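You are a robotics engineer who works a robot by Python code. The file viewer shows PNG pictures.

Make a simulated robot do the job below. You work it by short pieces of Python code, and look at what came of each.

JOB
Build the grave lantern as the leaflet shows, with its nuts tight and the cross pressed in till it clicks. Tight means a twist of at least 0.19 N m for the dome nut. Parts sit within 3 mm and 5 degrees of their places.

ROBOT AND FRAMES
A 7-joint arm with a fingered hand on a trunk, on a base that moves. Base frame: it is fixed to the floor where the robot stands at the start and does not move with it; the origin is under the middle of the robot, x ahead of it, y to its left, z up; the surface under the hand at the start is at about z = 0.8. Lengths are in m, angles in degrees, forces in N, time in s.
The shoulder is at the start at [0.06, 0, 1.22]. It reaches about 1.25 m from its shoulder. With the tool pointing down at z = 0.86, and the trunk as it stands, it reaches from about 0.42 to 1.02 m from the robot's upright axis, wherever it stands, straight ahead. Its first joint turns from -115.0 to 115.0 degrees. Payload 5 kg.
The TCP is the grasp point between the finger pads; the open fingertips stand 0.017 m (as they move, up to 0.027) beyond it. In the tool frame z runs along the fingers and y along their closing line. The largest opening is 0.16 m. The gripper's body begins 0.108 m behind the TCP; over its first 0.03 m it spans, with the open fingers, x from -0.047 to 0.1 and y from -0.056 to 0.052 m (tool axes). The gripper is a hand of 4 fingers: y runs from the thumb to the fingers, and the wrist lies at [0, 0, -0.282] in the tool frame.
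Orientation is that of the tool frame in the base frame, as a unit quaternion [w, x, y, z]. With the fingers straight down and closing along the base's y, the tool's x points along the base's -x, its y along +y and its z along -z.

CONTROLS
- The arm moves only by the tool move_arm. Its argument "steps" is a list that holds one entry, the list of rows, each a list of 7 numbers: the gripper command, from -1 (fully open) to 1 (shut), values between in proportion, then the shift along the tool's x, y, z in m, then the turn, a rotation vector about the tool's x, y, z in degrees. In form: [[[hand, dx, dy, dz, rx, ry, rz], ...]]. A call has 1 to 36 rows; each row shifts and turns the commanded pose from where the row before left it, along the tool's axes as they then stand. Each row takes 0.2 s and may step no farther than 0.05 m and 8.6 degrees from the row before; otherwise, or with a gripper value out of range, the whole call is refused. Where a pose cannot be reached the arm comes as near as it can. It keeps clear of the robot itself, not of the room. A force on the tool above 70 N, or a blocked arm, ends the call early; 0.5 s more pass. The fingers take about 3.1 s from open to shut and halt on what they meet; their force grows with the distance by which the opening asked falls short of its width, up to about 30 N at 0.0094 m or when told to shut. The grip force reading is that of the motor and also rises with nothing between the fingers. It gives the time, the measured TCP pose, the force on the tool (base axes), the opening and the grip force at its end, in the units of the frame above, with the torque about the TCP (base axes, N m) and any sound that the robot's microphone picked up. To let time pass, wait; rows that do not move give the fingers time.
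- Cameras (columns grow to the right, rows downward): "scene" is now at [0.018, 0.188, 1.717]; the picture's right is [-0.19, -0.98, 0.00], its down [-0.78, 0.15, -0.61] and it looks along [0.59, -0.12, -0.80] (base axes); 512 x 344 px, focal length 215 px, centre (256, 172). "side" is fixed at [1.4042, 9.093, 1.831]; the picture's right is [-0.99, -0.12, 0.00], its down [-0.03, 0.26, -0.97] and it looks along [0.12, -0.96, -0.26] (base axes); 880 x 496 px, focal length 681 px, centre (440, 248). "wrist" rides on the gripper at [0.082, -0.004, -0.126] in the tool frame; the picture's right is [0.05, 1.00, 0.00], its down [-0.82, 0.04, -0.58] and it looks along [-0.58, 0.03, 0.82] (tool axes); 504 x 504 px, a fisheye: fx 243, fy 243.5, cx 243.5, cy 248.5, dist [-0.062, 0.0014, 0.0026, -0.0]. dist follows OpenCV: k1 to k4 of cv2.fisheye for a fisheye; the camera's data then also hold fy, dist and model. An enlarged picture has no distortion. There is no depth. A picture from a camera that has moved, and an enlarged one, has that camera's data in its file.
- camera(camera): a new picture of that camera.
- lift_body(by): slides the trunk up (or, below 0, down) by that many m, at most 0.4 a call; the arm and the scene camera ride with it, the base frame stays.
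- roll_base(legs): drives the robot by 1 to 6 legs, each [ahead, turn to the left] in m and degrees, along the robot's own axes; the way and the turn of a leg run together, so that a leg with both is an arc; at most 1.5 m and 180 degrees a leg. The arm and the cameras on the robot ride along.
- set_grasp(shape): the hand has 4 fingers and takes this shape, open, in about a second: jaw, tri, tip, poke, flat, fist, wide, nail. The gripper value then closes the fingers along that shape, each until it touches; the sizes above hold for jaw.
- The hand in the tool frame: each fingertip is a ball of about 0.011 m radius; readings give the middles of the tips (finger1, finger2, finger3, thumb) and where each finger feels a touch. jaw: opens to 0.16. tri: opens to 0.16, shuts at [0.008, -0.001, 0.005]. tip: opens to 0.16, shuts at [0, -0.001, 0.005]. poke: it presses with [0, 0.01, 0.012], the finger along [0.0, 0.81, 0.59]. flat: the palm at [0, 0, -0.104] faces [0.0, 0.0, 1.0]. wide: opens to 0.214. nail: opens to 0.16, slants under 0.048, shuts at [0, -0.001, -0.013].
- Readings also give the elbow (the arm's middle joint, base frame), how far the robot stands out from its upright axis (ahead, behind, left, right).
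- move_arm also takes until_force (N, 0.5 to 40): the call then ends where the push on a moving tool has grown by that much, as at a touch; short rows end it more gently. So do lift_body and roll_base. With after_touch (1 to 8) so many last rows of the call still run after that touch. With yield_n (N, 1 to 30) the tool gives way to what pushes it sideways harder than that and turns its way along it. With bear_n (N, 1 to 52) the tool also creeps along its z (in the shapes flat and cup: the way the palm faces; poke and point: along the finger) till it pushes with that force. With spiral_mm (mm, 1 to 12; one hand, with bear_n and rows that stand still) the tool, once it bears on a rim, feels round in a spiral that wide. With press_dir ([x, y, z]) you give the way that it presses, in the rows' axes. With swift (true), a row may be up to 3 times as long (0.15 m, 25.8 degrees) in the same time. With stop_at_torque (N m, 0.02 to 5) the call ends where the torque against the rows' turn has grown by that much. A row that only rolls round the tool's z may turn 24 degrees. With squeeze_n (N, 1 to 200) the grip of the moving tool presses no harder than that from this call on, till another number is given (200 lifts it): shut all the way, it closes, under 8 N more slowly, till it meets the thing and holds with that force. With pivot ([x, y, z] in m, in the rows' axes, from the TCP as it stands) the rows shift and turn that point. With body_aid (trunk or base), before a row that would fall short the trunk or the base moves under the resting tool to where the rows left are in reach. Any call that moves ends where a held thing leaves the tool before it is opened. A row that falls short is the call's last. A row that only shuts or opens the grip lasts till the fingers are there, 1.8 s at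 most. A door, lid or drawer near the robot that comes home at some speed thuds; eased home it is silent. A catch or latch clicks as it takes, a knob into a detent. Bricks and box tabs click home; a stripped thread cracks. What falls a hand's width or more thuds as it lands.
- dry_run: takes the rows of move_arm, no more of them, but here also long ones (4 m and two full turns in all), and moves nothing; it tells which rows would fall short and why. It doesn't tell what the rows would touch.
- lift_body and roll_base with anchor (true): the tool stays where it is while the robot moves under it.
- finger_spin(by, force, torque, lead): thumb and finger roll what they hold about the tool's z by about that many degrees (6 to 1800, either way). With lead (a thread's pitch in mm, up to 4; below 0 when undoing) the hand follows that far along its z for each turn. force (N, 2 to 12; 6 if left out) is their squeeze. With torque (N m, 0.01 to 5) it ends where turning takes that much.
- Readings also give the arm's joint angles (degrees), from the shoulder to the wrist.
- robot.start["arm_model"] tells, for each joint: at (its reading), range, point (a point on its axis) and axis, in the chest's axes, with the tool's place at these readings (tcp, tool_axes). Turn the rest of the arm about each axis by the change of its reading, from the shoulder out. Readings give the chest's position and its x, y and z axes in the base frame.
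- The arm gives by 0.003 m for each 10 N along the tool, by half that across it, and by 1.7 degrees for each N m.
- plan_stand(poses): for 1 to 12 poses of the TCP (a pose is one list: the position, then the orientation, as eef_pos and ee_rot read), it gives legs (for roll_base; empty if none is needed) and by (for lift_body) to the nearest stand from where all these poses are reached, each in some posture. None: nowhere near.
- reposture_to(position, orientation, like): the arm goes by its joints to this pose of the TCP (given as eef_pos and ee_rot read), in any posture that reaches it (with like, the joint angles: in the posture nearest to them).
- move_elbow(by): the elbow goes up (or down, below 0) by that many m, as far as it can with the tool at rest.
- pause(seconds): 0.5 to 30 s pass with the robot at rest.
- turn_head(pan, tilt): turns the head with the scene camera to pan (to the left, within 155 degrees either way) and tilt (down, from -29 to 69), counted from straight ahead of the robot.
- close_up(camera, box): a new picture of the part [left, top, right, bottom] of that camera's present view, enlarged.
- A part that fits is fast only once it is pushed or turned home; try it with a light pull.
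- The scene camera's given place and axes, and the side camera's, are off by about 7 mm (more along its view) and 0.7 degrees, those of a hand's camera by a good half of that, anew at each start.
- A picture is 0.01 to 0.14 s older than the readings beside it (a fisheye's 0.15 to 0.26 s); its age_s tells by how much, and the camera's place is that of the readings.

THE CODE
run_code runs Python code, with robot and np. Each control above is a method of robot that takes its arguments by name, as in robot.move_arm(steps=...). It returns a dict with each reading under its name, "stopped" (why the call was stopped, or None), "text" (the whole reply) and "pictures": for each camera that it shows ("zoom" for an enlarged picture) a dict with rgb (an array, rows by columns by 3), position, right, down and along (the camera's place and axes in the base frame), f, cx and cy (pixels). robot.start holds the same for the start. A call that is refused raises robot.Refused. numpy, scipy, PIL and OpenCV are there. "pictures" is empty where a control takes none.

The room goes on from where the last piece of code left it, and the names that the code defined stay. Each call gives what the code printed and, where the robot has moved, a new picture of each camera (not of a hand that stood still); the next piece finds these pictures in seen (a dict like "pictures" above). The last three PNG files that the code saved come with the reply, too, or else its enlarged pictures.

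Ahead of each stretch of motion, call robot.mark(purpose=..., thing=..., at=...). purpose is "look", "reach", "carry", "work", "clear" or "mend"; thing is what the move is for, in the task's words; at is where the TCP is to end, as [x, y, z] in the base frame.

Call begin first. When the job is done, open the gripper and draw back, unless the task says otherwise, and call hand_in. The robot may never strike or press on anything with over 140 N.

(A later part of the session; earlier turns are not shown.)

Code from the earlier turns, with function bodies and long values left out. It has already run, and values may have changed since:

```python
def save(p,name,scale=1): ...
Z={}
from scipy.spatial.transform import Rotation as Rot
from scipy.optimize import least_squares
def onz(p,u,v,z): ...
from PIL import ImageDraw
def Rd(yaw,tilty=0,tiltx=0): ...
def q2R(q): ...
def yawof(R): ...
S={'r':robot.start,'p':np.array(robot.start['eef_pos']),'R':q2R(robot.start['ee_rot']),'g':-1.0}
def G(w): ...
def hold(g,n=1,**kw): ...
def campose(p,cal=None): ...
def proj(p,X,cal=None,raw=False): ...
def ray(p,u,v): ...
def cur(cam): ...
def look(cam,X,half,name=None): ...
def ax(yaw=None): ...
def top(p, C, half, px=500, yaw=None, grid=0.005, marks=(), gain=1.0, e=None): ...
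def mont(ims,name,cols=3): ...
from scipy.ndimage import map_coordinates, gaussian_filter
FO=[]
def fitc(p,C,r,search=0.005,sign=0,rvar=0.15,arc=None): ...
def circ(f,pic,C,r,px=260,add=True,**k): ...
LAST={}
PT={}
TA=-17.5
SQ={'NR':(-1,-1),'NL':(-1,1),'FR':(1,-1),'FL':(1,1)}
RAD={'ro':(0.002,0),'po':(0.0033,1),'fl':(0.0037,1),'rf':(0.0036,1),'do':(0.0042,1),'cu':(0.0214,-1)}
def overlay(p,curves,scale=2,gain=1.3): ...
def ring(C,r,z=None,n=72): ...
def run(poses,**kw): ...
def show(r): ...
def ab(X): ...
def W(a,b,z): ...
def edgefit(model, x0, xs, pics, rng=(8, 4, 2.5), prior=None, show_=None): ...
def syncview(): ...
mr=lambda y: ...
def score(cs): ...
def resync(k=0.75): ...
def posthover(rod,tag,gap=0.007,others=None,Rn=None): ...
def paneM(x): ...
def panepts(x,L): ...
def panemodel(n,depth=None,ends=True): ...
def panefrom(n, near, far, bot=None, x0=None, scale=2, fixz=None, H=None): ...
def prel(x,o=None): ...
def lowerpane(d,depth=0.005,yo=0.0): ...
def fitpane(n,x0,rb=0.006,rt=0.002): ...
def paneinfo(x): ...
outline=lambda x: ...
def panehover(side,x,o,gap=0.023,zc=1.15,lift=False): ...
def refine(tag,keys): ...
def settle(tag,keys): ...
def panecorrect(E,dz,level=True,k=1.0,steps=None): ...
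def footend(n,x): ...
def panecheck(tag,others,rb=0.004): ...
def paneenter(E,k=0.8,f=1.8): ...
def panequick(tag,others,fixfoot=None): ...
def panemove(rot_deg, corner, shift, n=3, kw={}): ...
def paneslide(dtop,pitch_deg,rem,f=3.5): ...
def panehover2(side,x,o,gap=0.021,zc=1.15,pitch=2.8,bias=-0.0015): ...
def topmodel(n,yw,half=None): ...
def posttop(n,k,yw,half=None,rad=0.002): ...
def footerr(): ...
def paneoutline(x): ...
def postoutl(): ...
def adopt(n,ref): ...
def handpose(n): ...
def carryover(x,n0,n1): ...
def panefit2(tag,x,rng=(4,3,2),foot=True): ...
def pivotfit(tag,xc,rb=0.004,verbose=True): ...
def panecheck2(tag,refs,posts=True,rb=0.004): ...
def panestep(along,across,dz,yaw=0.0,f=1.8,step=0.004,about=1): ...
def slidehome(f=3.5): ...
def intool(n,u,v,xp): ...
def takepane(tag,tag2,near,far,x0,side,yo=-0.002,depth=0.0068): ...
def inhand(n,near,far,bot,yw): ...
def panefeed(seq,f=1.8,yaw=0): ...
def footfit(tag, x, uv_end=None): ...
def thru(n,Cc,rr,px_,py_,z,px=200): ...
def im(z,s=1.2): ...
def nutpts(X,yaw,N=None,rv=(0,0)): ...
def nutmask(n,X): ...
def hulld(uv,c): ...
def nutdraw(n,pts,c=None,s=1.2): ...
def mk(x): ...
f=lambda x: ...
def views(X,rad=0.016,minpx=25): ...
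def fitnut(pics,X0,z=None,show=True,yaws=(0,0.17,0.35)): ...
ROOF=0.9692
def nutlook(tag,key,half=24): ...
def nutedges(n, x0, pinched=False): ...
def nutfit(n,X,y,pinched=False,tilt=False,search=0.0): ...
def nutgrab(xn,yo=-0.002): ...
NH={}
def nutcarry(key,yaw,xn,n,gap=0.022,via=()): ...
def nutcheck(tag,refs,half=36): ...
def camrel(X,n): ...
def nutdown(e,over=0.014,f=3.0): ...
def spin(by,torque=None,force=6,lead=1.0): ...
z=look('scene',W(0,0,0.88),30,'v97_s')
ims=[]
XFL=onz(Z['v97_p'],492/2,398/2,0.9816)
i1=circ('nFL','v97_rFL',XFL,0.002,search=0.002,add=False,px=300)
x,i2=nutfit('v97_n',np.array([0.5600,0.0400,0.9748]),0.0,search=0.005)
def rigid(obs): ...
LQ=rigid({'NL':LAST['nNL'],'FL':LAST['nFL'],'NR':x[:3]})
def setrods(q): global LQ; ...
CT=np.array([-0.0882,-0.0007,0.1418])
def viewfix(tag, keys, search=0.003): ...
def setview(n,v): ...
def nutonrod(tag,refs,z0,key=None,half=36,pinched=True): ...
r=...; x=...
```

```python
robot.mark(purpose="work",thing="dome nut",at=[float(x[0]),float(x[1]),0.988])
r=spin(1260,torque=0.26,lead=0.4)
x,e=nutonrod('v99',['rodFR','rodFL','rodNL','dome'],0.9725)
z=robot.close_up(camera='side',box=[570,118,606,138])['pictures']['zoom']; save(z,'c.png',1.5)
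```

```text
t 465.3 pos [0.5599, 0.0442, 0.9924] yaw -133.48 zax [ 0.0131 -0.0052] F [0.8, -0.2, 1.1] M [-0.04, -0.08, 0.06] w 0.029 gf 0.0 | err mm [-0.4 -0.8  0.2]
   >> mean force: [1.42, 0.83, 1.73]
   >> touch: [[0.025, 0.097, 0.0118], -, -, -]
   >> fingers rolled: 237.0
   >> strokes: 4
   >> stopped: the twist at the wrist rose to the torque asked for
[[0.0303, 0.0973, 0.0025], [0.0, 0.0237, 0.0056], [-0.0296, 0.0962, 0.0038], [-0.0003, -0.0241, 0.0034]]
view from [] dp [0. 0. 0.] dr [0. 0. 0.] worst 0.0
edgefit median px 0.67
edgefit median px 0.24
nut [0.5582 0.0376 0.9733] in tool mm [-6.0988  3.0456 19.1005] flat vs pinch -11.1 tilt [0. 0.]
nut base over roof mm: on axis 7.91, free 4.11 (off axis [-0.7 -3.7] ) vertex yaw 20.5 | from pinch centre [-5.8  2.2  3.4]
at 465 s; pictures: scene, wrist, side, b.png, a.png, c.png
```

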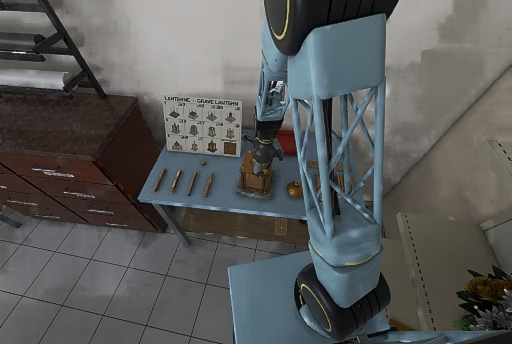

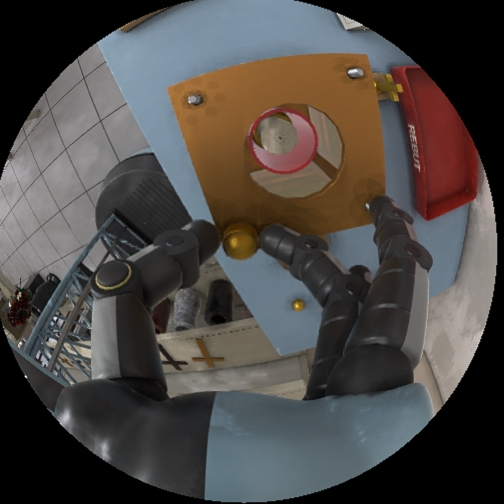

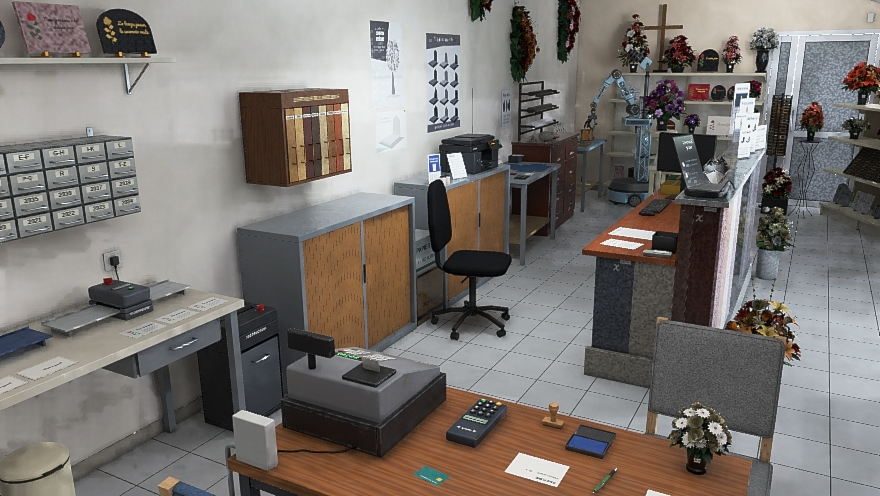

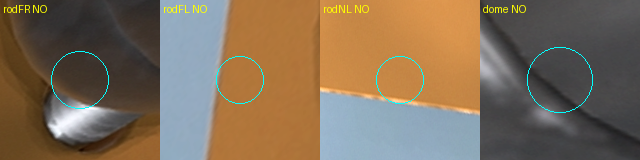

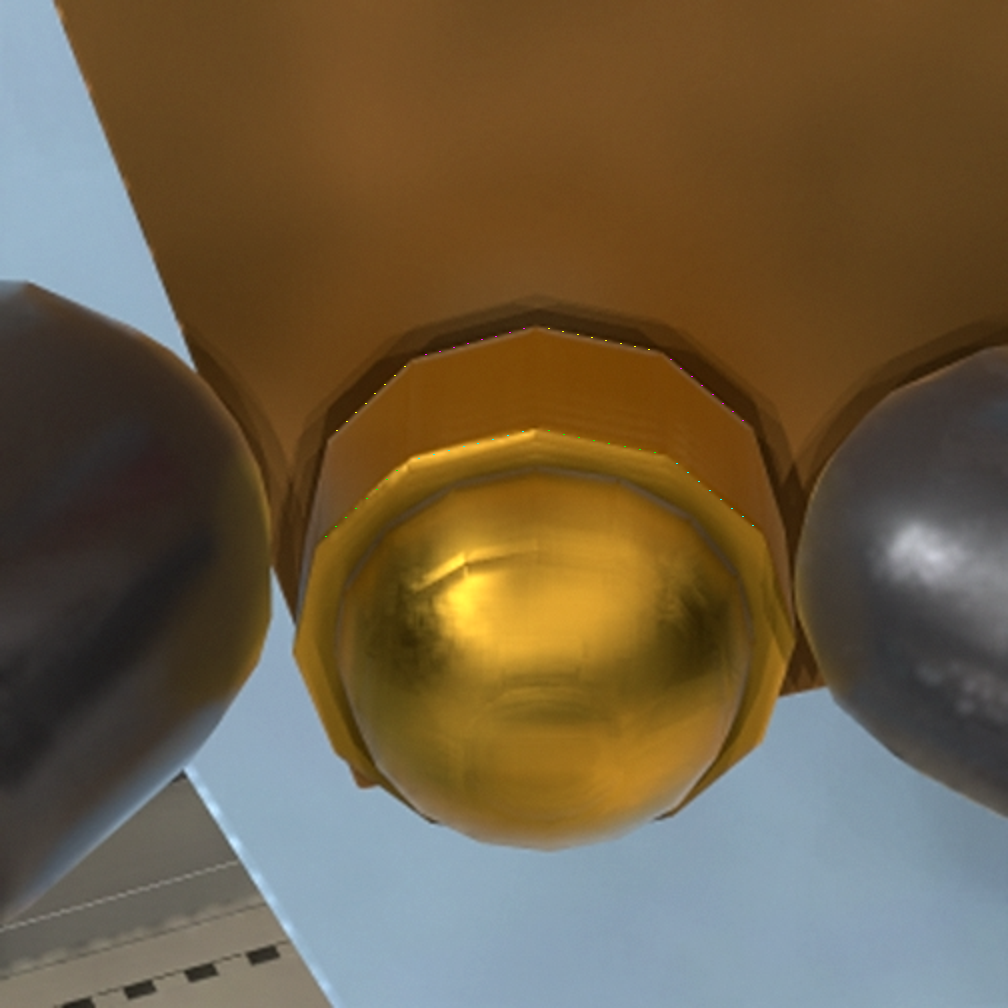

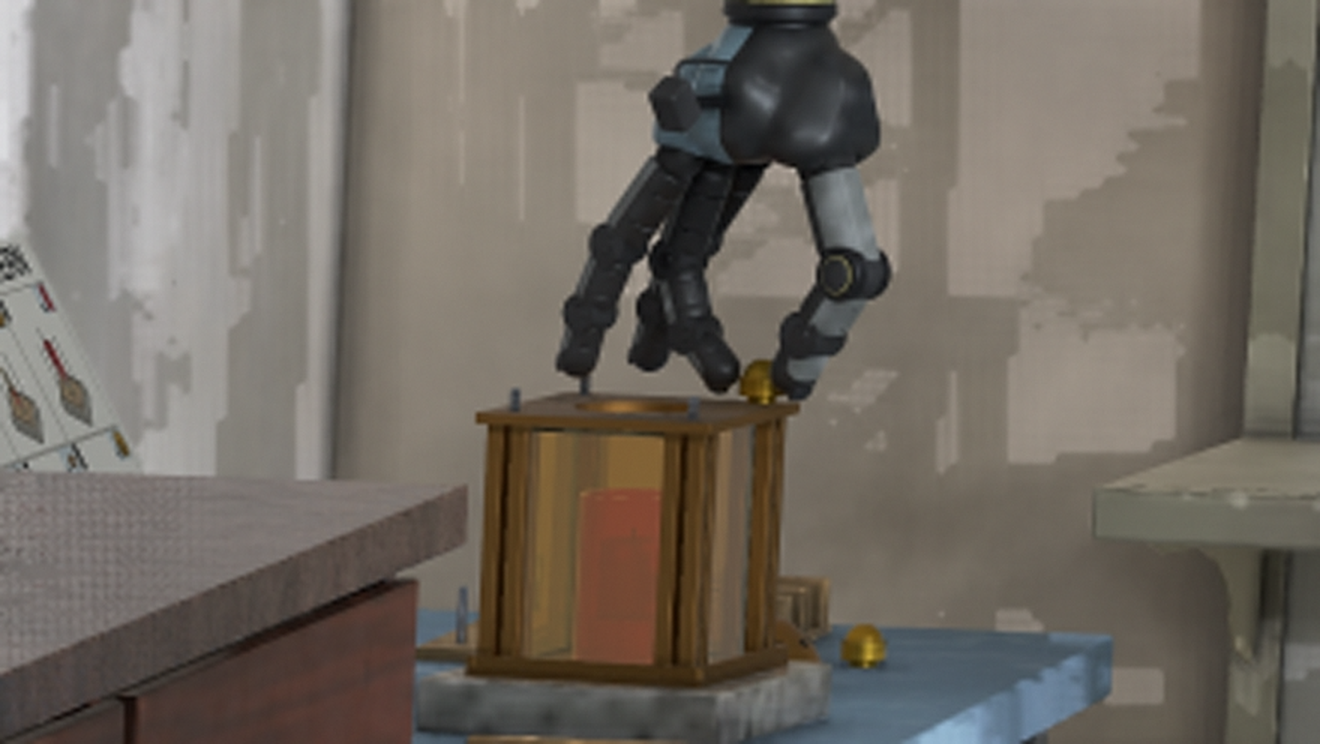

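```python
z=look('wrist',W(0,0,0.97),125,'v99_p'); overlay(z,[ring(PT['rod'+k],0.002) for k in SQ],2).save('a.png')
z=look('scene',W(0,0,0.88),30,'v99_s'); syncview(); overlay(z,[ring(PT['rod'+k],0.002) for k in SQ]+[ring(PT['dome'],0.0042)],2.4).save('b.png')
print(S['r']['text'])
```

```text
time_s: 465.3
eef_pos: [0.5599, 0.0442, 0.9924]
ee_rot: [0.005, 0.919, 0.395, 0.005]
contact_force: [0.8, -0.2, 1.1]
mean force: [1.42, 0.83, 1.73]
moment: [-0.04, -0.08, 0.06]
width: 0.029
gripper_force: 0.0
shape: tip
fingertips: [[0.0303, 0.0973, 0.0025], [0.0, 0.0237, 0.0056], [-0.0296, 0.0962, 0.0038], [-0.0003, -0.0241, 0.0034]]
touch: [[0.025, 0.097, 0.0118], -, -, -]
joint angles: [-17.4, 24.4, -14.0, 127.8, 11.6, 28.1, 37.9]
elbow: [0.2953, 0.0615, 1.6562]
trunk travel left (down, up): [-0.575, 0.415]
robot x, y, heading: [-0.0034, 0.0003, 0.2]
stands out: [0.668, 0.31, 0.35, 0.35]
chest position: [0.0, 0.0004, 1.2191]
chest axes: [[1.0, 0.0, -0.0001], [0.0, 1.0, -0.0001], [0.0001, 0.0001, 1.0]]
head pan, tilt: [-11.1, 52.7]
fingers rolled: 237.0
strokes: 4
stopped: the twist at the wrist rose to the torque asked for
at 465 s; pictures: a.png, b.png
```

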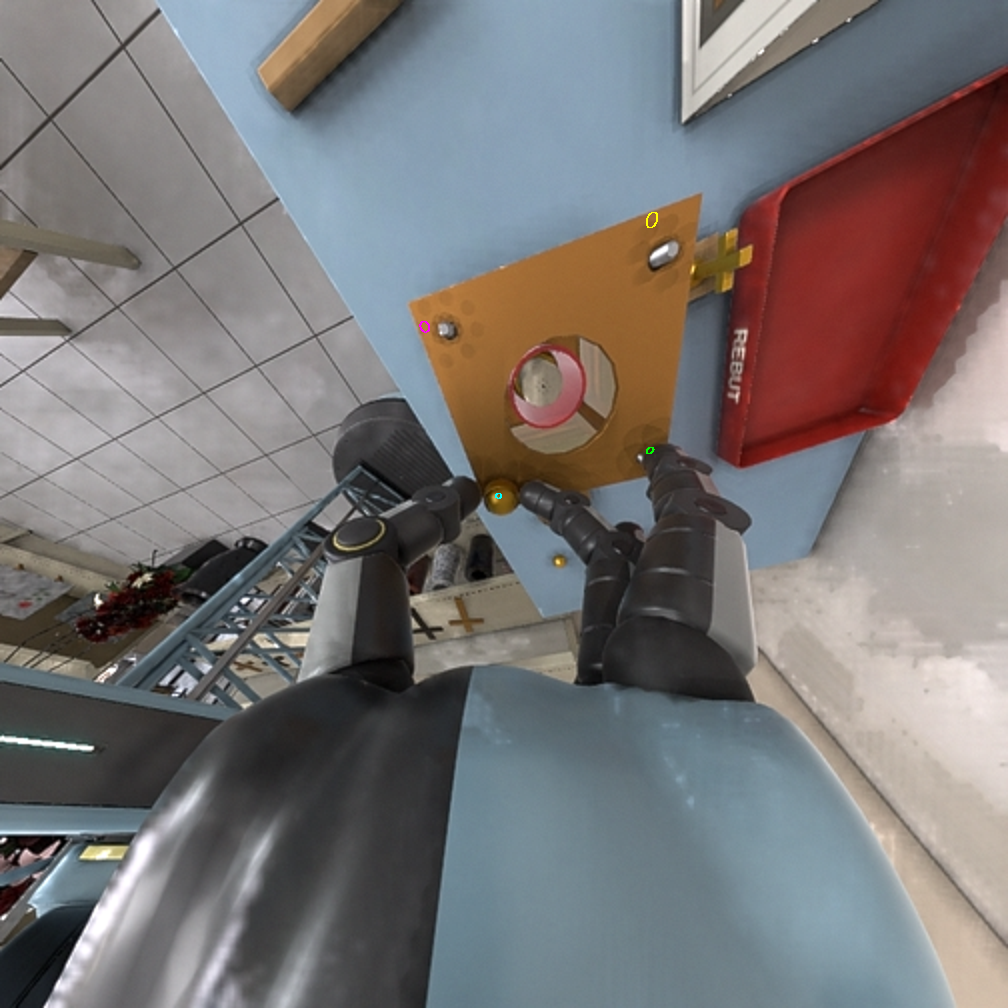

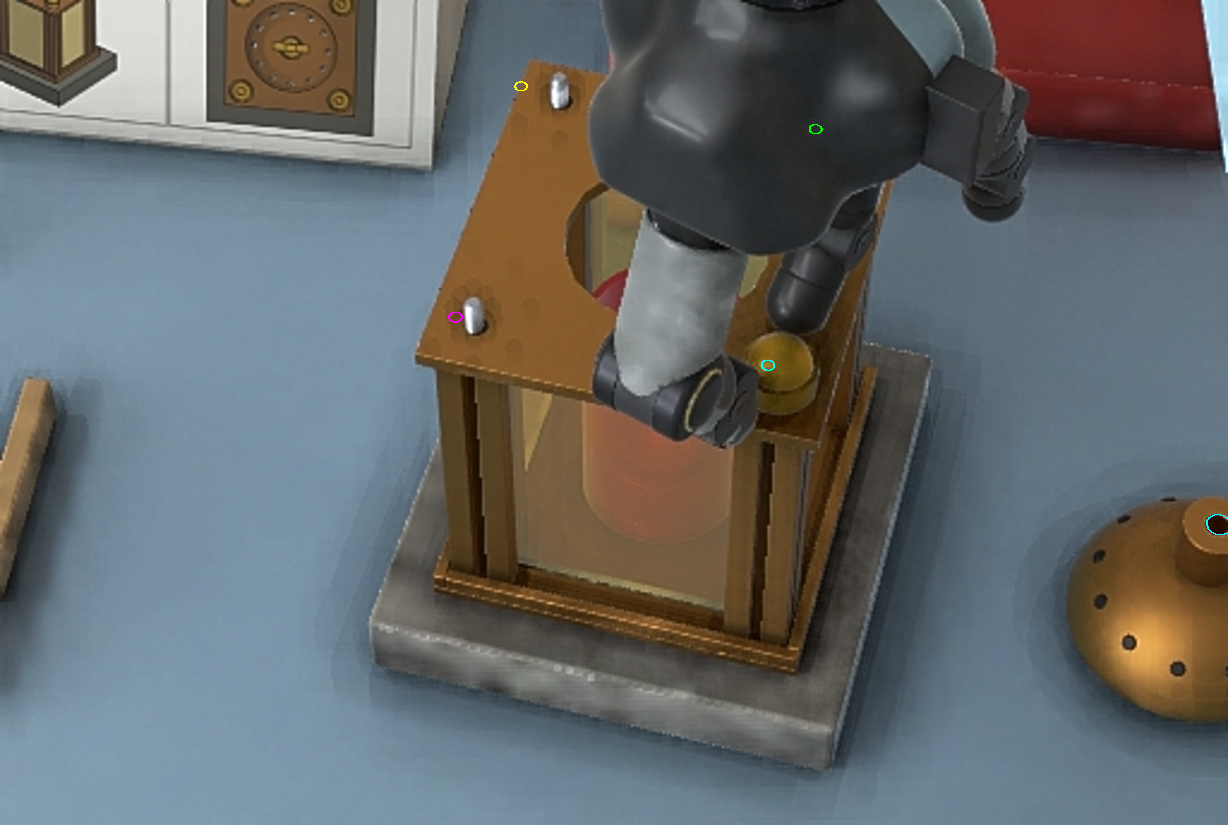

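```python
obs={'NR':x[:3]}
for k,(u,v) in(('NL',(446,329)),('FL',(672,247))):
    X=onz(Z['v99_p'],u/2,v/2,0.9816); look('wrist',X,28,'v99_r'+k); circ('n'+k,'v99_r'+k,X,0.002,search=0.002,add=False); obs[k]=LAST['n'+k]
setrods(rigid(obs))
S['p']=np.array(S['r']['eef_pos']); S['R']=q2R(S['r']['ee_rot'])
robot.mark(purpose="mend",thing="dome nut",at=[float(x[0]),float(x[1]),0.989])
r=hold(G(0.035),1); print(r['fingertips'])
if r['fingertips'][0][2]<-0.008:
    t=np.r_[PT['rodNR'][:2],0.9895]+(S['p']-np.array(r['eef_pos']))*0; y0=yawof(S['R']); y1=LQ[2]-135; print(y0,y1)
    p0=S['p'].copy(); ps=[((p0+t)/2+[0,0,0.002],Rd(y0-3),S['g'])]+[(np.r_[t[:2],z_],Rd(y0+(y1-y0)*s),S['g']) for s,z_ in((0.35,0.9925),(0.62,0.992),(0.87,0.9905),(1,0.9895))]
    r=run(ps)
    x,e=nutonrod('v100',['rodFR','rodFL','rodNL','dome'],0.974,pinched=False)
```

```text
nNL      v99_rNL      [0.602  0.1277 0.9816] r 1.97
nFL      v99_rFL      [0.6921 0.0841 0.9816] r 2.00
centre [0.6251 0.0608] [ 0.008  -0.0162  0.    ] yaw -25.87 res [ 0.17  0.1  -0.   -0.06 -0.17 -0.04]
t 466.3 pos [0.5597, 0.0442, 0.992] yaw -133.59 zax [ 0.0105 -0.0042] F [-0.8, -0.6, 0.0] M [-0.01, 0.0, 0.03] w 0.0351 gf 0.1 | err mm [-0.2  0.  -0.4]
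   >> mean force: [0.33, -0.17, 0.17]
[[0.03, 0.1228, -0.0142], [0.0002, 0.0282, 0.007], [-0.0294, 0.1235, -0.0134], [-0.0006, -0.0303, 0.0043]]
-133.48445160555875 -160.8729827398804
t 467.7 pos [0.558, 0.0386, 0.9912] yaw -160.77 zax [-0.0043  0.0013] F [-0.7, 0.7, 0.1] M [-0.03, -0.02, 0.03] w 0.0354 gf 0.0 | err mm [-0.3  0.9  1.7]
view from ['rodNL', 'dome'] dp [-1.5  1.   1.8] dr [ 0.09 -0.03  0.35] worst 2.6
edgefit median px 0.86
edgefit median px 0.19
nut [0.5572 0.0378 0.9754] in tool mm [ 0.0436  1.9709 17.5134] flat vs pinch -15.0 tilt [0. 0.]
nut base over roof mm: on axis 8.21, free 6.25 (off axis [-1.2  0.1] ) vertex yaw 19.6 | from pinch centre [ 0.  -0.3  0.2]
at 468 s; pictures: scene, wrist, side, b.png, a.png
```

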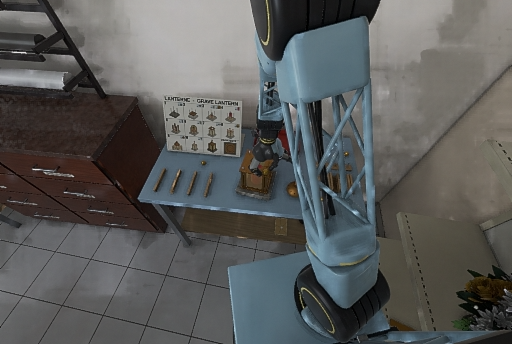

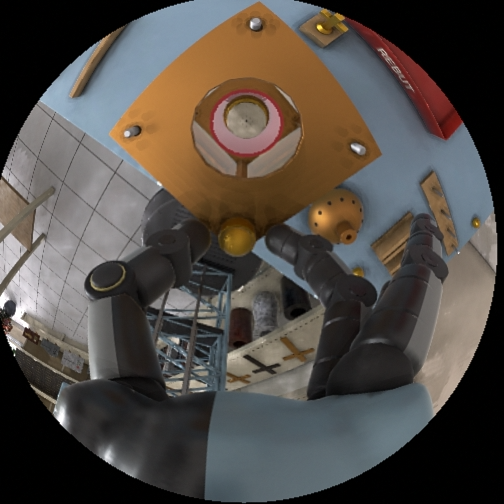

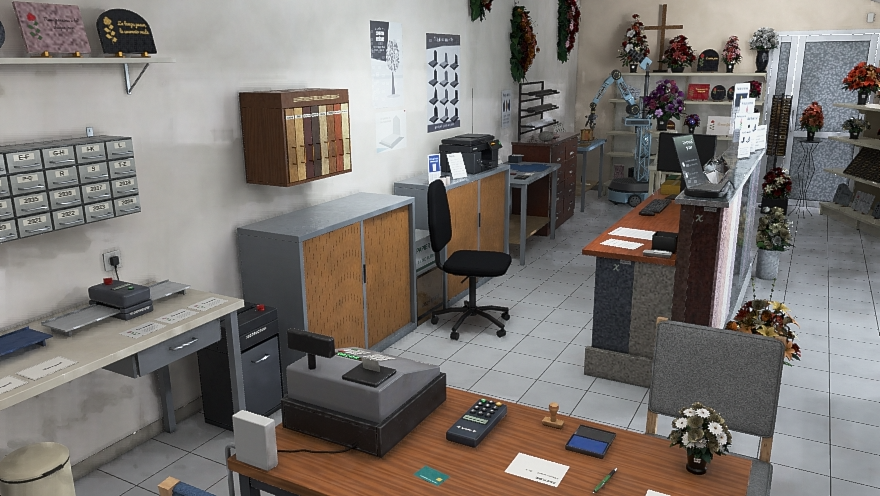

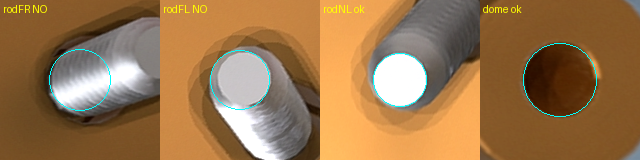

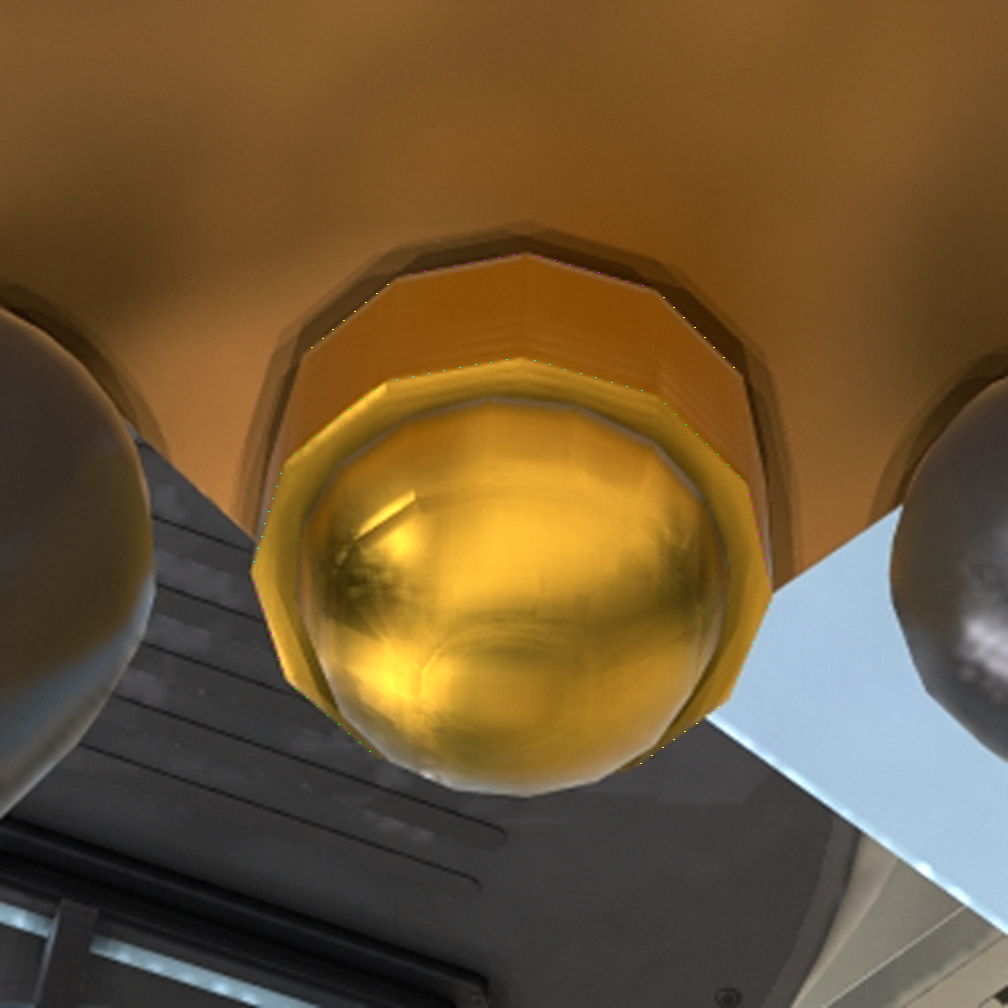

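```python
def rows(rs,**kw):
    # raw rows in the tool frame, keeping S in step
    r=robot.move_arm(steps=[[[float(v) for v in w] for w in rs]],**kw); y0=yawof(S['R'])
    for w in rs: S['p']=S['p']+S['R'].apply(w[1:4]); S['R']=S['R']*Rot.from_rotvec(w[4:7],degrees=True); S['g']=w[0]
    S['r']=r
    if r['stopped']: S['R']=Rot.from_euler('z',(yawof(q2R(r['ee_rot']))-yawof(S['R'])+180)%360-180,degrees=True)*S['R']
    show(r); return r
GS,GO=G(0.010),G(0.033)
def roll(angs,g): return [[g,0,0,0,0,0,a] for a in angs]
robot.mark(purpose="work",thing="dome nut",at=[float(PT['rodNR'][0]),float(PT['rodNR'][1]),0.9895])
r=rows([[GS,0,0,0,0,0,0]],squeeze_n=7); print(r['fingertips'])
if np.linalg.norm(r['contact_force'])<6:
    r=rows(roll([8,16,20,20,17,9],GS),stop_at_torque=0.1); print(r['fingertips'],r['elbow'])
def nutrel(tag,pinched=False):
    R=q2R(S['r']['ee_rot']); n=tag+'_n'; o=np.array(S['r']['eef_pos']); look('wrist',o+R.apply([0,0,0.012]),36,n); X=campose(Z[n])[0]+R.apply(CT)
    x,i=nutfit(n,X,0.0,pinched=pinched,search=0.003); e=camrel(x[:3],n)-CT; print('   from pinch centre mm',np.round(e*1000,1),'vertex yaw %.1f'%(np.degrees(x[3])%30)); i.save('a.png'); return x,e
x,e=nutrel('v101',True)
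```

```text
t 469.0 pos [0.5581, 0.0382, 0.9908] yaw -160.55 zax [-0.0043  0.0013] F [-0.3, -0.4, -0.2] M [-0.03, -0.01, 0.07] w 0.0197 gf 7.3 | err mm [-0.2  0.5  1.3]
   >> mean force: [0.11, 0.1, 0.45]
   >> touch: [-, [-0.0009, 0.0105, 0.0055], -, [0.0004, -0.0135, 0.0047]]
[[0.0298, 0.112, -0.0045], [0.0002, 0.0177, 0.0059], [-0.0303, 0.1122, -0.0054], [0.0008, -0.0238, 0.0046]]
t 470.7 pos [0.5577, 0.0366, 0.9895] yaw 108.97 zax [-0.0065  0.0046] F [-3.1, -3.4, 0.7] M [-0.04, 0.04, 0.03] w 0.0195 gf 7.2 | err mm [-0.6 -1.1  0. ]
   >> touch: [-, [-0.001, 0.0117, 0.0061], -, [0.0017, -0.0117, 0.0052]]
[[0.0303, 0.0956, 0.0048], [0.0004, 0.0206, 0.0063], [-0.0301, 0.094, 0.0051], [0.0, -0.0217, 0.0028]] [0.2974, 0.1612, 1.6313]
edgefit median px 0.04
nut [0.5579 0.0366 0.9753] in tool mm [ 0.1996 -0.2472 14.2353] flat vs pinch -14.3 tilt [0. 0.]
   from pinch centre mm [ 0.1  0.4 -0.2] vertex yaw 19.6
at 471 s; pictures: scene, wrist, side, a.png
```

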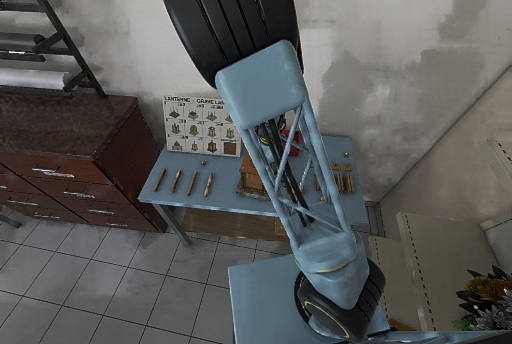

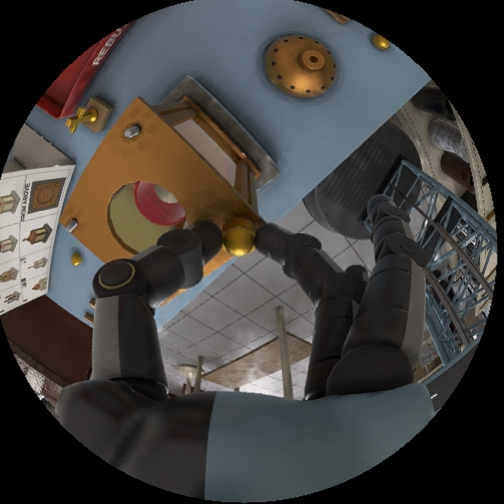

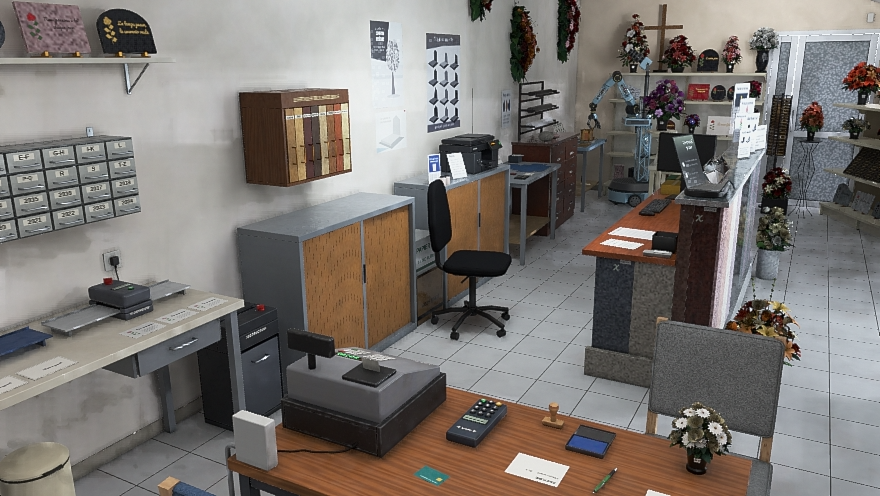

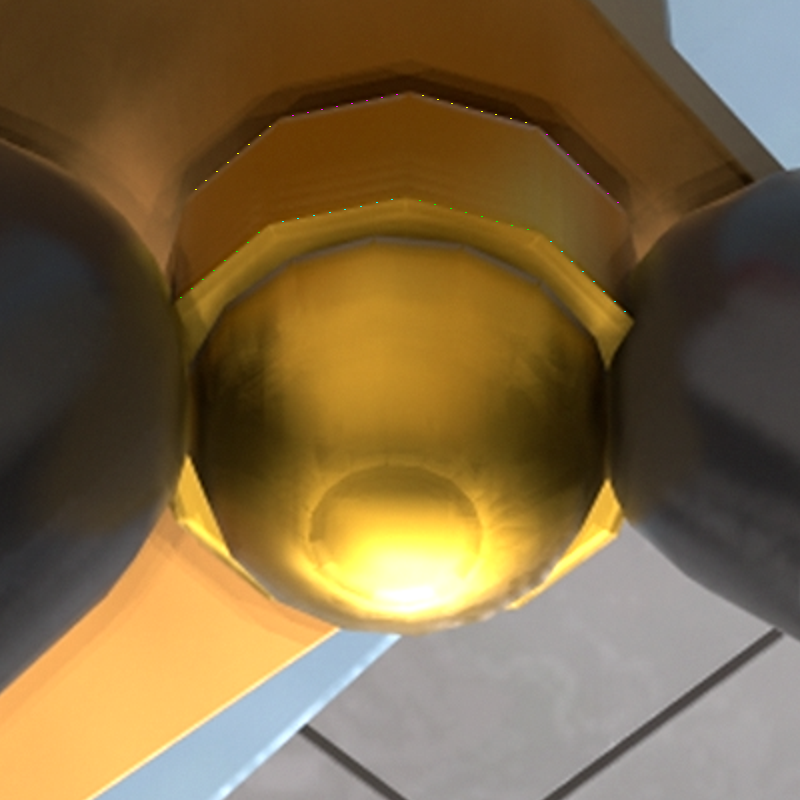

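```python
FW=np.array([9,18,22,22,17,9.])
def stroke(yaw0,span=97,shift=(0,0,0),sq=7,tq=0.1):
    back=(yaw0-yawof(S['R'])+180)%360-180; rs=[[GO,0,0,0,0,0,0]]
    if np.linalg.norm(shift)>0.0002: rs.append([GO,*shift,0,0,-min(6,back)]); back-=min(6,back)
    n=max(1,int(np.ceil(abs(back)/21))); w=np.ones(n); 
    if n>2: w=np.r_[0.5,np.ones(n-1),0.5]
    if abs(back)>0.3: rs+=roll(-back*w/w.sum(),GO)
    rs.append([GS,0,0,0,0,0,0]); r=rows(rs,squeeze_n=sq)
    if r['stopped'] or np.linalg.norm(r['contact_force'])>8: return r,False
    r=rows(roll(FW*span/FW.sum(),GS),stop_at_torque=tq)
    return r,(not r['stopped'] and np.linalg.norm(r['contact_force'])<9 and r['moment'][2]<0.11)
import io,contextlib
def strokes(yaw0,n,first=(0,0,0),dz=0.0,tag='s'):
    for k in range(n):
        with contextlib.redirect_stdout(io.StringIO()):
            r,ok=stroke(yaw0,shift=first if k==0 else (0,0,dz)); x,e=nutrel(tag+str(k),True)
        print(k,'t',r['time_s'],'yaw %.1f'%yawof(q2R(r['ee_rot'])),'F',r['contact_force'],'Mz',r['moment'][2],'w',r['width'],'nut',np.round(e*1000,1),'vertex %.1f'%(np.degrees(x[3])%30),r['stopped'],'touch',[t is not None and t!='-' for t in r.get('touch',[])])
        if not ok: break
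    return r,x,e
r,x,e=strokes(-157,8,first=(0,0,0.0012),tag='v102')
```

```text
0 t 475.8 yaw -156.5 F [-1.7, -1.3, -0.1] Mz 0.08 w 0.0262 nut [-0.  -0.1 -2.5] vertex 19.1 stopped in row 9: the held thing left the tool; the commanded pose is now the measured one touch [False, True, False, True]
at 476 s; pictures: scene, wrist, side, a.png
```

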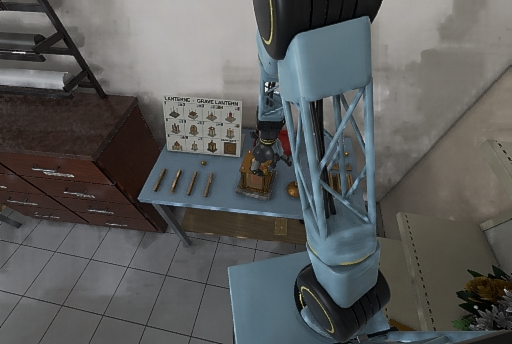

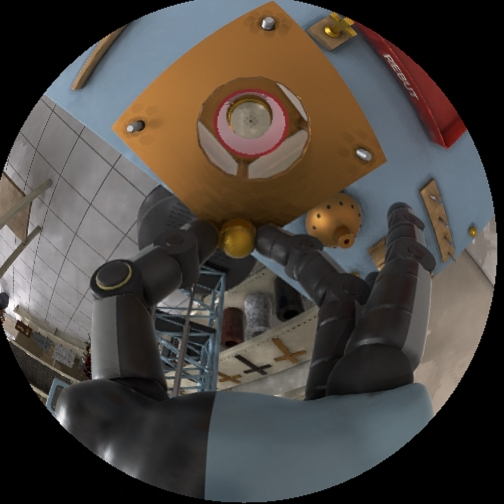

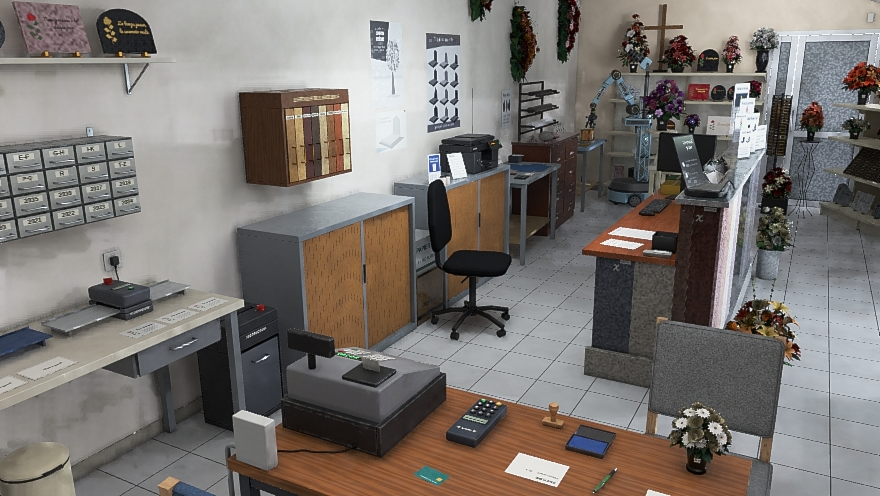

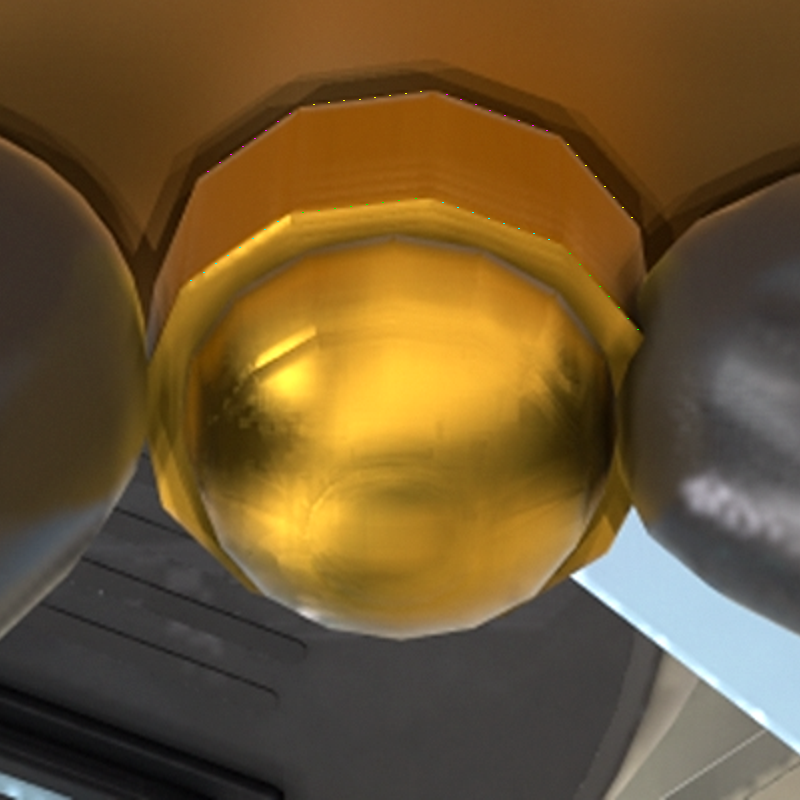

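```python
from scipy.signal import fftconvolve
def fitrod(p,C,search=0.004):
    res=0.00008; half=search+0.0032; px=int(2*half/res); res=2*half/px; A,B=ax()
    g=np.sqrt(np.asarray(top(p,C,half,px,grid=0)).astype(float)); g=gaussian_filter(g,(1.0,1.0,0)); gy,gx=np.gradient(g,axis=(0,1)); mag=np.sqrt((gx**2+gy**2).sum(2))
    k=int(0.0026/res); yy,xx=np.mgrid[-k:k+1,-k:k+1]*res; rr=np.hypot(xx,yy); ringk=(np.abs(rr-0.002)<0.00012)*1.0; disc=(rr<0.0016)*1.0
    s=fftconvolve(np.sqrt(mag),ringk/ringk.sum(),'same')-1.5*fftconvolve(np.sqrt(mag),disc/disc.sum(),'same'); s[:k+6]=s[-k-6:]=-9; s[:,:k+6]=s[:,-k-6:]=-9
    y,x=np.unravel_index(s.argmax(),s.shape); X=np.array(C)-(y+0.5-px/2)*res*A-(x+0.5-px/2)*res*B
    X2,q=fitc(p,X,0.002,search=0.0002,rvar=0.05)
    return (X2 if np.linalg.norm(X2-X)<0.0003 else X),s.max()
def lantern(tag,keys,nut=None,search=0.004,update=True):
    # lantern place and camera height from rod tips, in this view's own frame
    obs=[];ims=[]
    for k in keys:
        c=proj(cur('wrist'),PT['rod'+k])
        if np.hypot(c[0]-243.5,c[1]-248.5)>236: continue
        n=tag+'_rod'+k; look('wrist',PT['rod'+k],28,n); X,s=fitrod(Z[n],PT['rod'+k],search)
        i=top(Z[n],X,0.006,160,grid=0,marks=[(X,0.002)],gain=1.3); ImageDraw.Draw(i).text((3,3),k+' %.2f'%s,fill=(255,255,0)); ims.append(i)
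        if s>0.08: obs.append((k,)+ray(Z[n],*proj(Z[n],X)))
    def P3(q,k): return np.r_[q[:2],0.9816+q[3]]+Rot.from_euler('z',q[2],degrees=True).apply(np.r_[0.05*np.array(SQ[k]),0])
    def f(q):
        e=[np.cross(P3(q,k)-o,d)/0.00015 for k,o,d in obs]
        if nut is not None: e.append((P3(q,nut[0])-nut[1])[:2]/0.0003)
        return np.concatenate(e+[(q[:2]-LQ[:2])/0.003,[(q[2]-LQ[2])/1.0,q[3]/0.0015]])
    o=least_squares(f,np.r_[LQ,0],x_scale=[.001,.001,1,.001],loss='soft_l1',f_scale=3); q=o.x
    print('lantern from',[k[0] for k in obs],'centre',np.round(q[:2],4),'yaw %.2f'%q[2],'dz %.1f mm'%(q[3]*1000),'worst %.1f'%np.abs(o.fun).max())
    if nut is not None: print('   nut base over roof %.2f mm'%((nut[1][2]-ROOF-q[3])*1000))
    if update: setrods(q[:3])
    if ims: mont(ims,'b.png',5)
    return q
print(S['r']['text'].split('shape')[1][:330],S['r']['gripper_force'])
q=lantern('v102',['FR','FL','NL'],('NR',x[:3]))
z=robot.close_up(camera='side',box=[570,118,606,138])['pictures']['zoom']; save(z,'c.png',1.5)
```

```text
: tip
fingertips: [[0.0301, 0.104, -0.0005], [0.0001, 0.0202, 0.0048], [-0.0303, 0.1061, -0.0003], [0.0003, -0.0244, 0.0034]]
touch: [-, [0.0005, 0.0114, 0.0045], -, [0.0083, -0.0284, 0.0181]]
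joint angles: [-20.6, 25.7, -18.9, 127.5, 16.9, 29.4, 55.2]
elbow: [0.3012, 0.0782, 1.6503]
joints allow a turn about the tool's z of: [1 7.0
lantern from ['FR', 'FL', 'NL'] centre [0.6238 0.0607] yaw -25.87 dz 0.1 mm worst 0.5
   nut base over roof 4.57 mm
at 476 s; pictures: b.png, c.png
```

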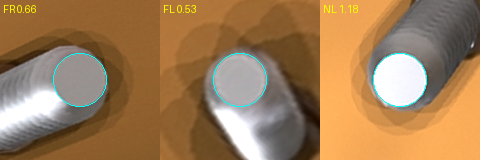

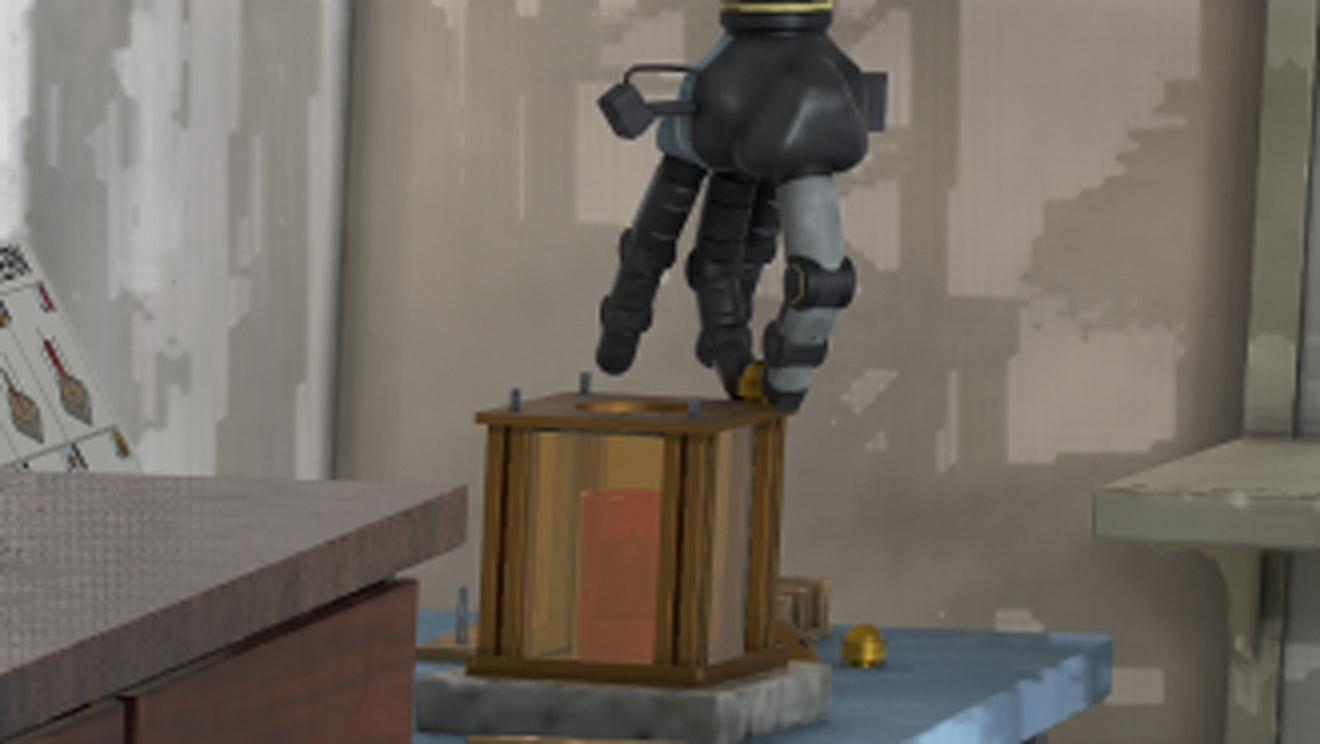

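```python
def windback(yaw0,shift=(0,0,0)):
    back=(yaw0-yawof(S['R'])+180)%360-180; rs=[[GO,0,0,0,0,0,0]]
    if np.linalg.norm(shift)>0.0002: rs.append([GO,*shift,0,0,-min(6,back)]); back-=min(6,back)
    n=max(1,int(np.ceil(abs(back)/21))); w=np.ones(n)
    if n>2: w=np.r_[0.5,np.ones(n-1),0.5]
    if abs(back)>0.3: rs+=roll(-back*w/w.sum(),GO)
    return rows(rs)
def forward(span=97,sq=7,tq=0.1,close=True):
    if close:
        r=rows([[GS,0,0,0,0,0,0]],squeeze_n=sq)
        if r['stopped'] or np.linalg.norm(r['contact_force'])>8: return r,False
    r=rows(roll(FW*span/FW.sum(),GS),stop_at_torque=tq)
    return r,(not r['stopped'] and np.linalg.norm(r['contact_force'])<9 and r['moment'][2]<0.11)
def report(k,r,tag):
    with contextlib.redirect_stdout(io.StringIO()): x,e=nutrel(tag+'x'+str(k),True)
    print(k,'t',r['time_s'],'yaw %.1f'%yawof(q2R(r['ee_rot'])),'F',r['contact_force'],'Mz',r['moment'][2],'w',r['width'],'gf',r['gripper_force'],'nut',np.round(e*1000,1),'vertex %.1f'%(np.degrees(x[3])%30),(r['stopped'] or '')[:70],'|',r['touch'][1],r['touch'][3]); return x,e
def strokes(yaw0,n,first=(0,0,0),dz=0.0,tag='s',span=97):
    for k in range(n):
        with contextlib.redirect_stdout(io.StringIO()):
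            r=windback(yaw0,first if k==0 else (0,0,dz)); ok=not r['stopped'] and np.linalg.norm(r['contact_force'])<4
            if ok: r,ok=forward(span)
        x,e=report(k,r,tag)
        if not ok: break
    return r,x,e
r=rows([[GS,0,0,-0.002,0,0,0],[GS,0,0,0,0,0,0]]); x,e=report(-2,r,'v103')
if r['touch'][3] and r['touch'][3][2]<0.01:
    r,ok=forward(close=False); x,e=report(-1,r,'v103')
    if ok: r,x,e=strokes(-157,8,tag='v103')
```

```text
t 476.5 pos [0.5582, 0.0378, 0.9881] yaw -156.57 zax [-0.0059 -0.0012] F [-2.6, -0.8, -1.9] M [-0.01, 0.06, 0.12] w 0.0248 gf 6.7 | err mm [-0.1  0.1 -2.2]
   >> touch: [-, [0.0, 0.0116, 0.0046], -, [0.0073, -0.0266, 0.0177]]
-2 t 476.5 yaw -156.6 F [-2.6, -0.8, -1.9] Mz 0.12 w 0.0248 gf 6.7 nut [ 0.5 -0.  -1.6] vertex 18.7  | [0.0, 0.0116, 0.0046] [0.0073, -0.0266, 0.0177]
at 477 s; pictures: scene, wrist, side, a.png
```

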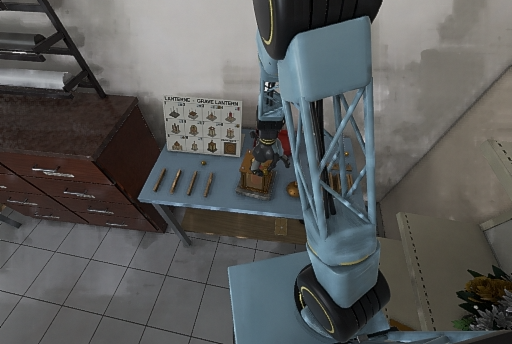

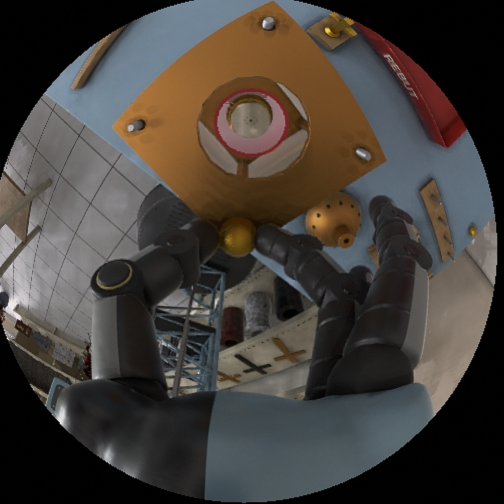

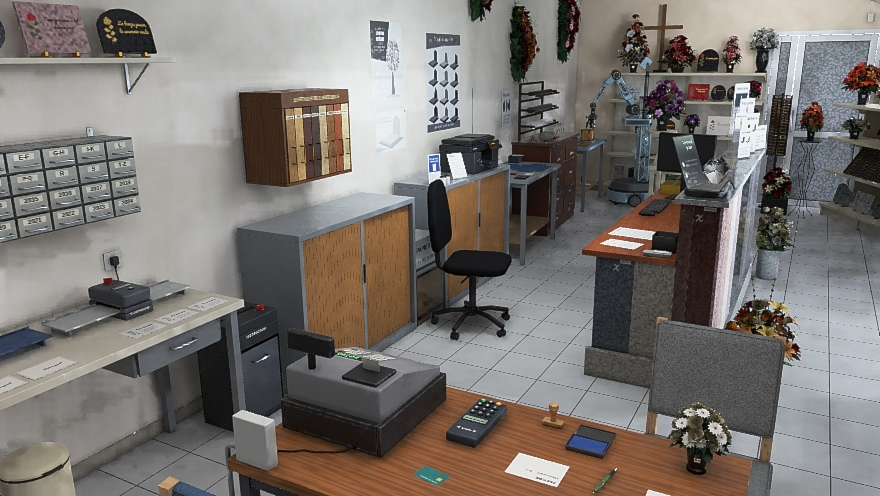

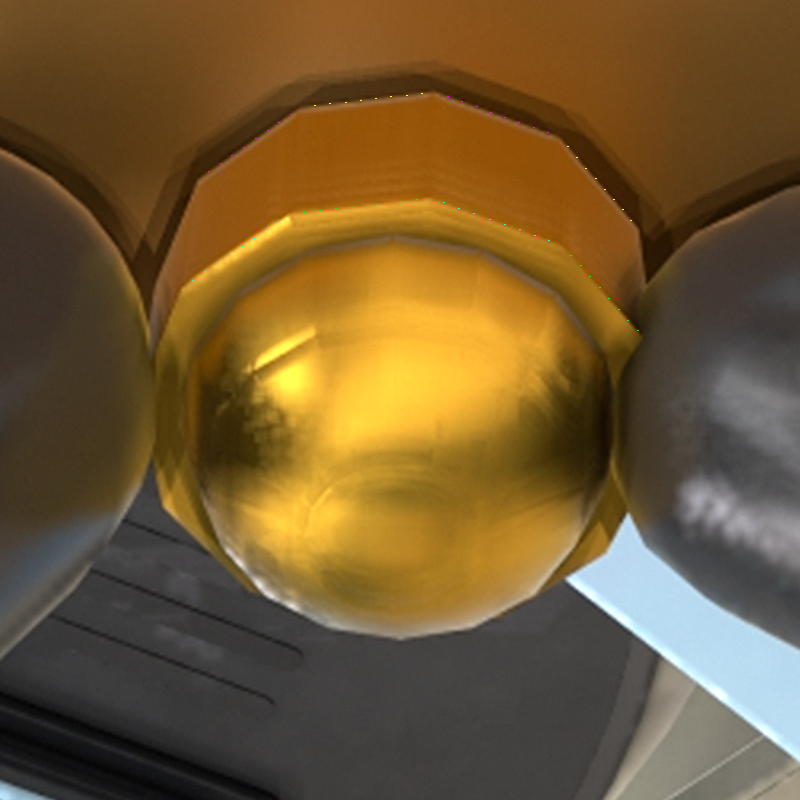

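```python
r=rows([[GO,0,0,0,0,0,0],[GO,0.0003,0,-0.001,0,0,0]]); x,e=report(0,r,'v104'); q=lantern('v104',['FR','FL','NL'],('NR',x[:3]))
```

```text
t 478.7 pos [0.5586, 0.0376, 0.9901] yaw -156.57 zax [-0.0059 -0.0012] F [-0.2, 0.4, 0.4] M [-0.03, -0.03, 0.01] w 0.0325 gf 0.1 | err mm [-0.  -0.2 -1.2]
Traceback (most recent call last):
  File "code158", line 2, in <module>
    r=rows([[GO,0,0,0,0,0,0],[GO,0.0003,0,-0.001,0,0,0]]); x,e=report(0,r,'v104'); q=lantern('v104',['FR','FL','NL'],('NR',x[:3]))
                                                               ~~~~~~^^^^^^^^^^^^
  File "code157", line 17, in report
    print(k,'t',r['time_s'],'yaw %.1f'%yawof(q2R(r['ee_rot'])),'F',r['contact_force'],'Mz',r['moment'][2],'w',r['width'],'gf',r['gripper_force'],'nut',np.round(e*1000,1),'vertex %.1f'%(np.degrees(x[3])%30),(r['stopped'] or '')[:70],'|',r['touch'][1],r['touch'][3]); return x,e
                                                                                                                                                                                                                                            ~^^^^^^^^^
KeyError: 'touch'
at 479 s; pictures: scene, wrist, side, a.png
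```

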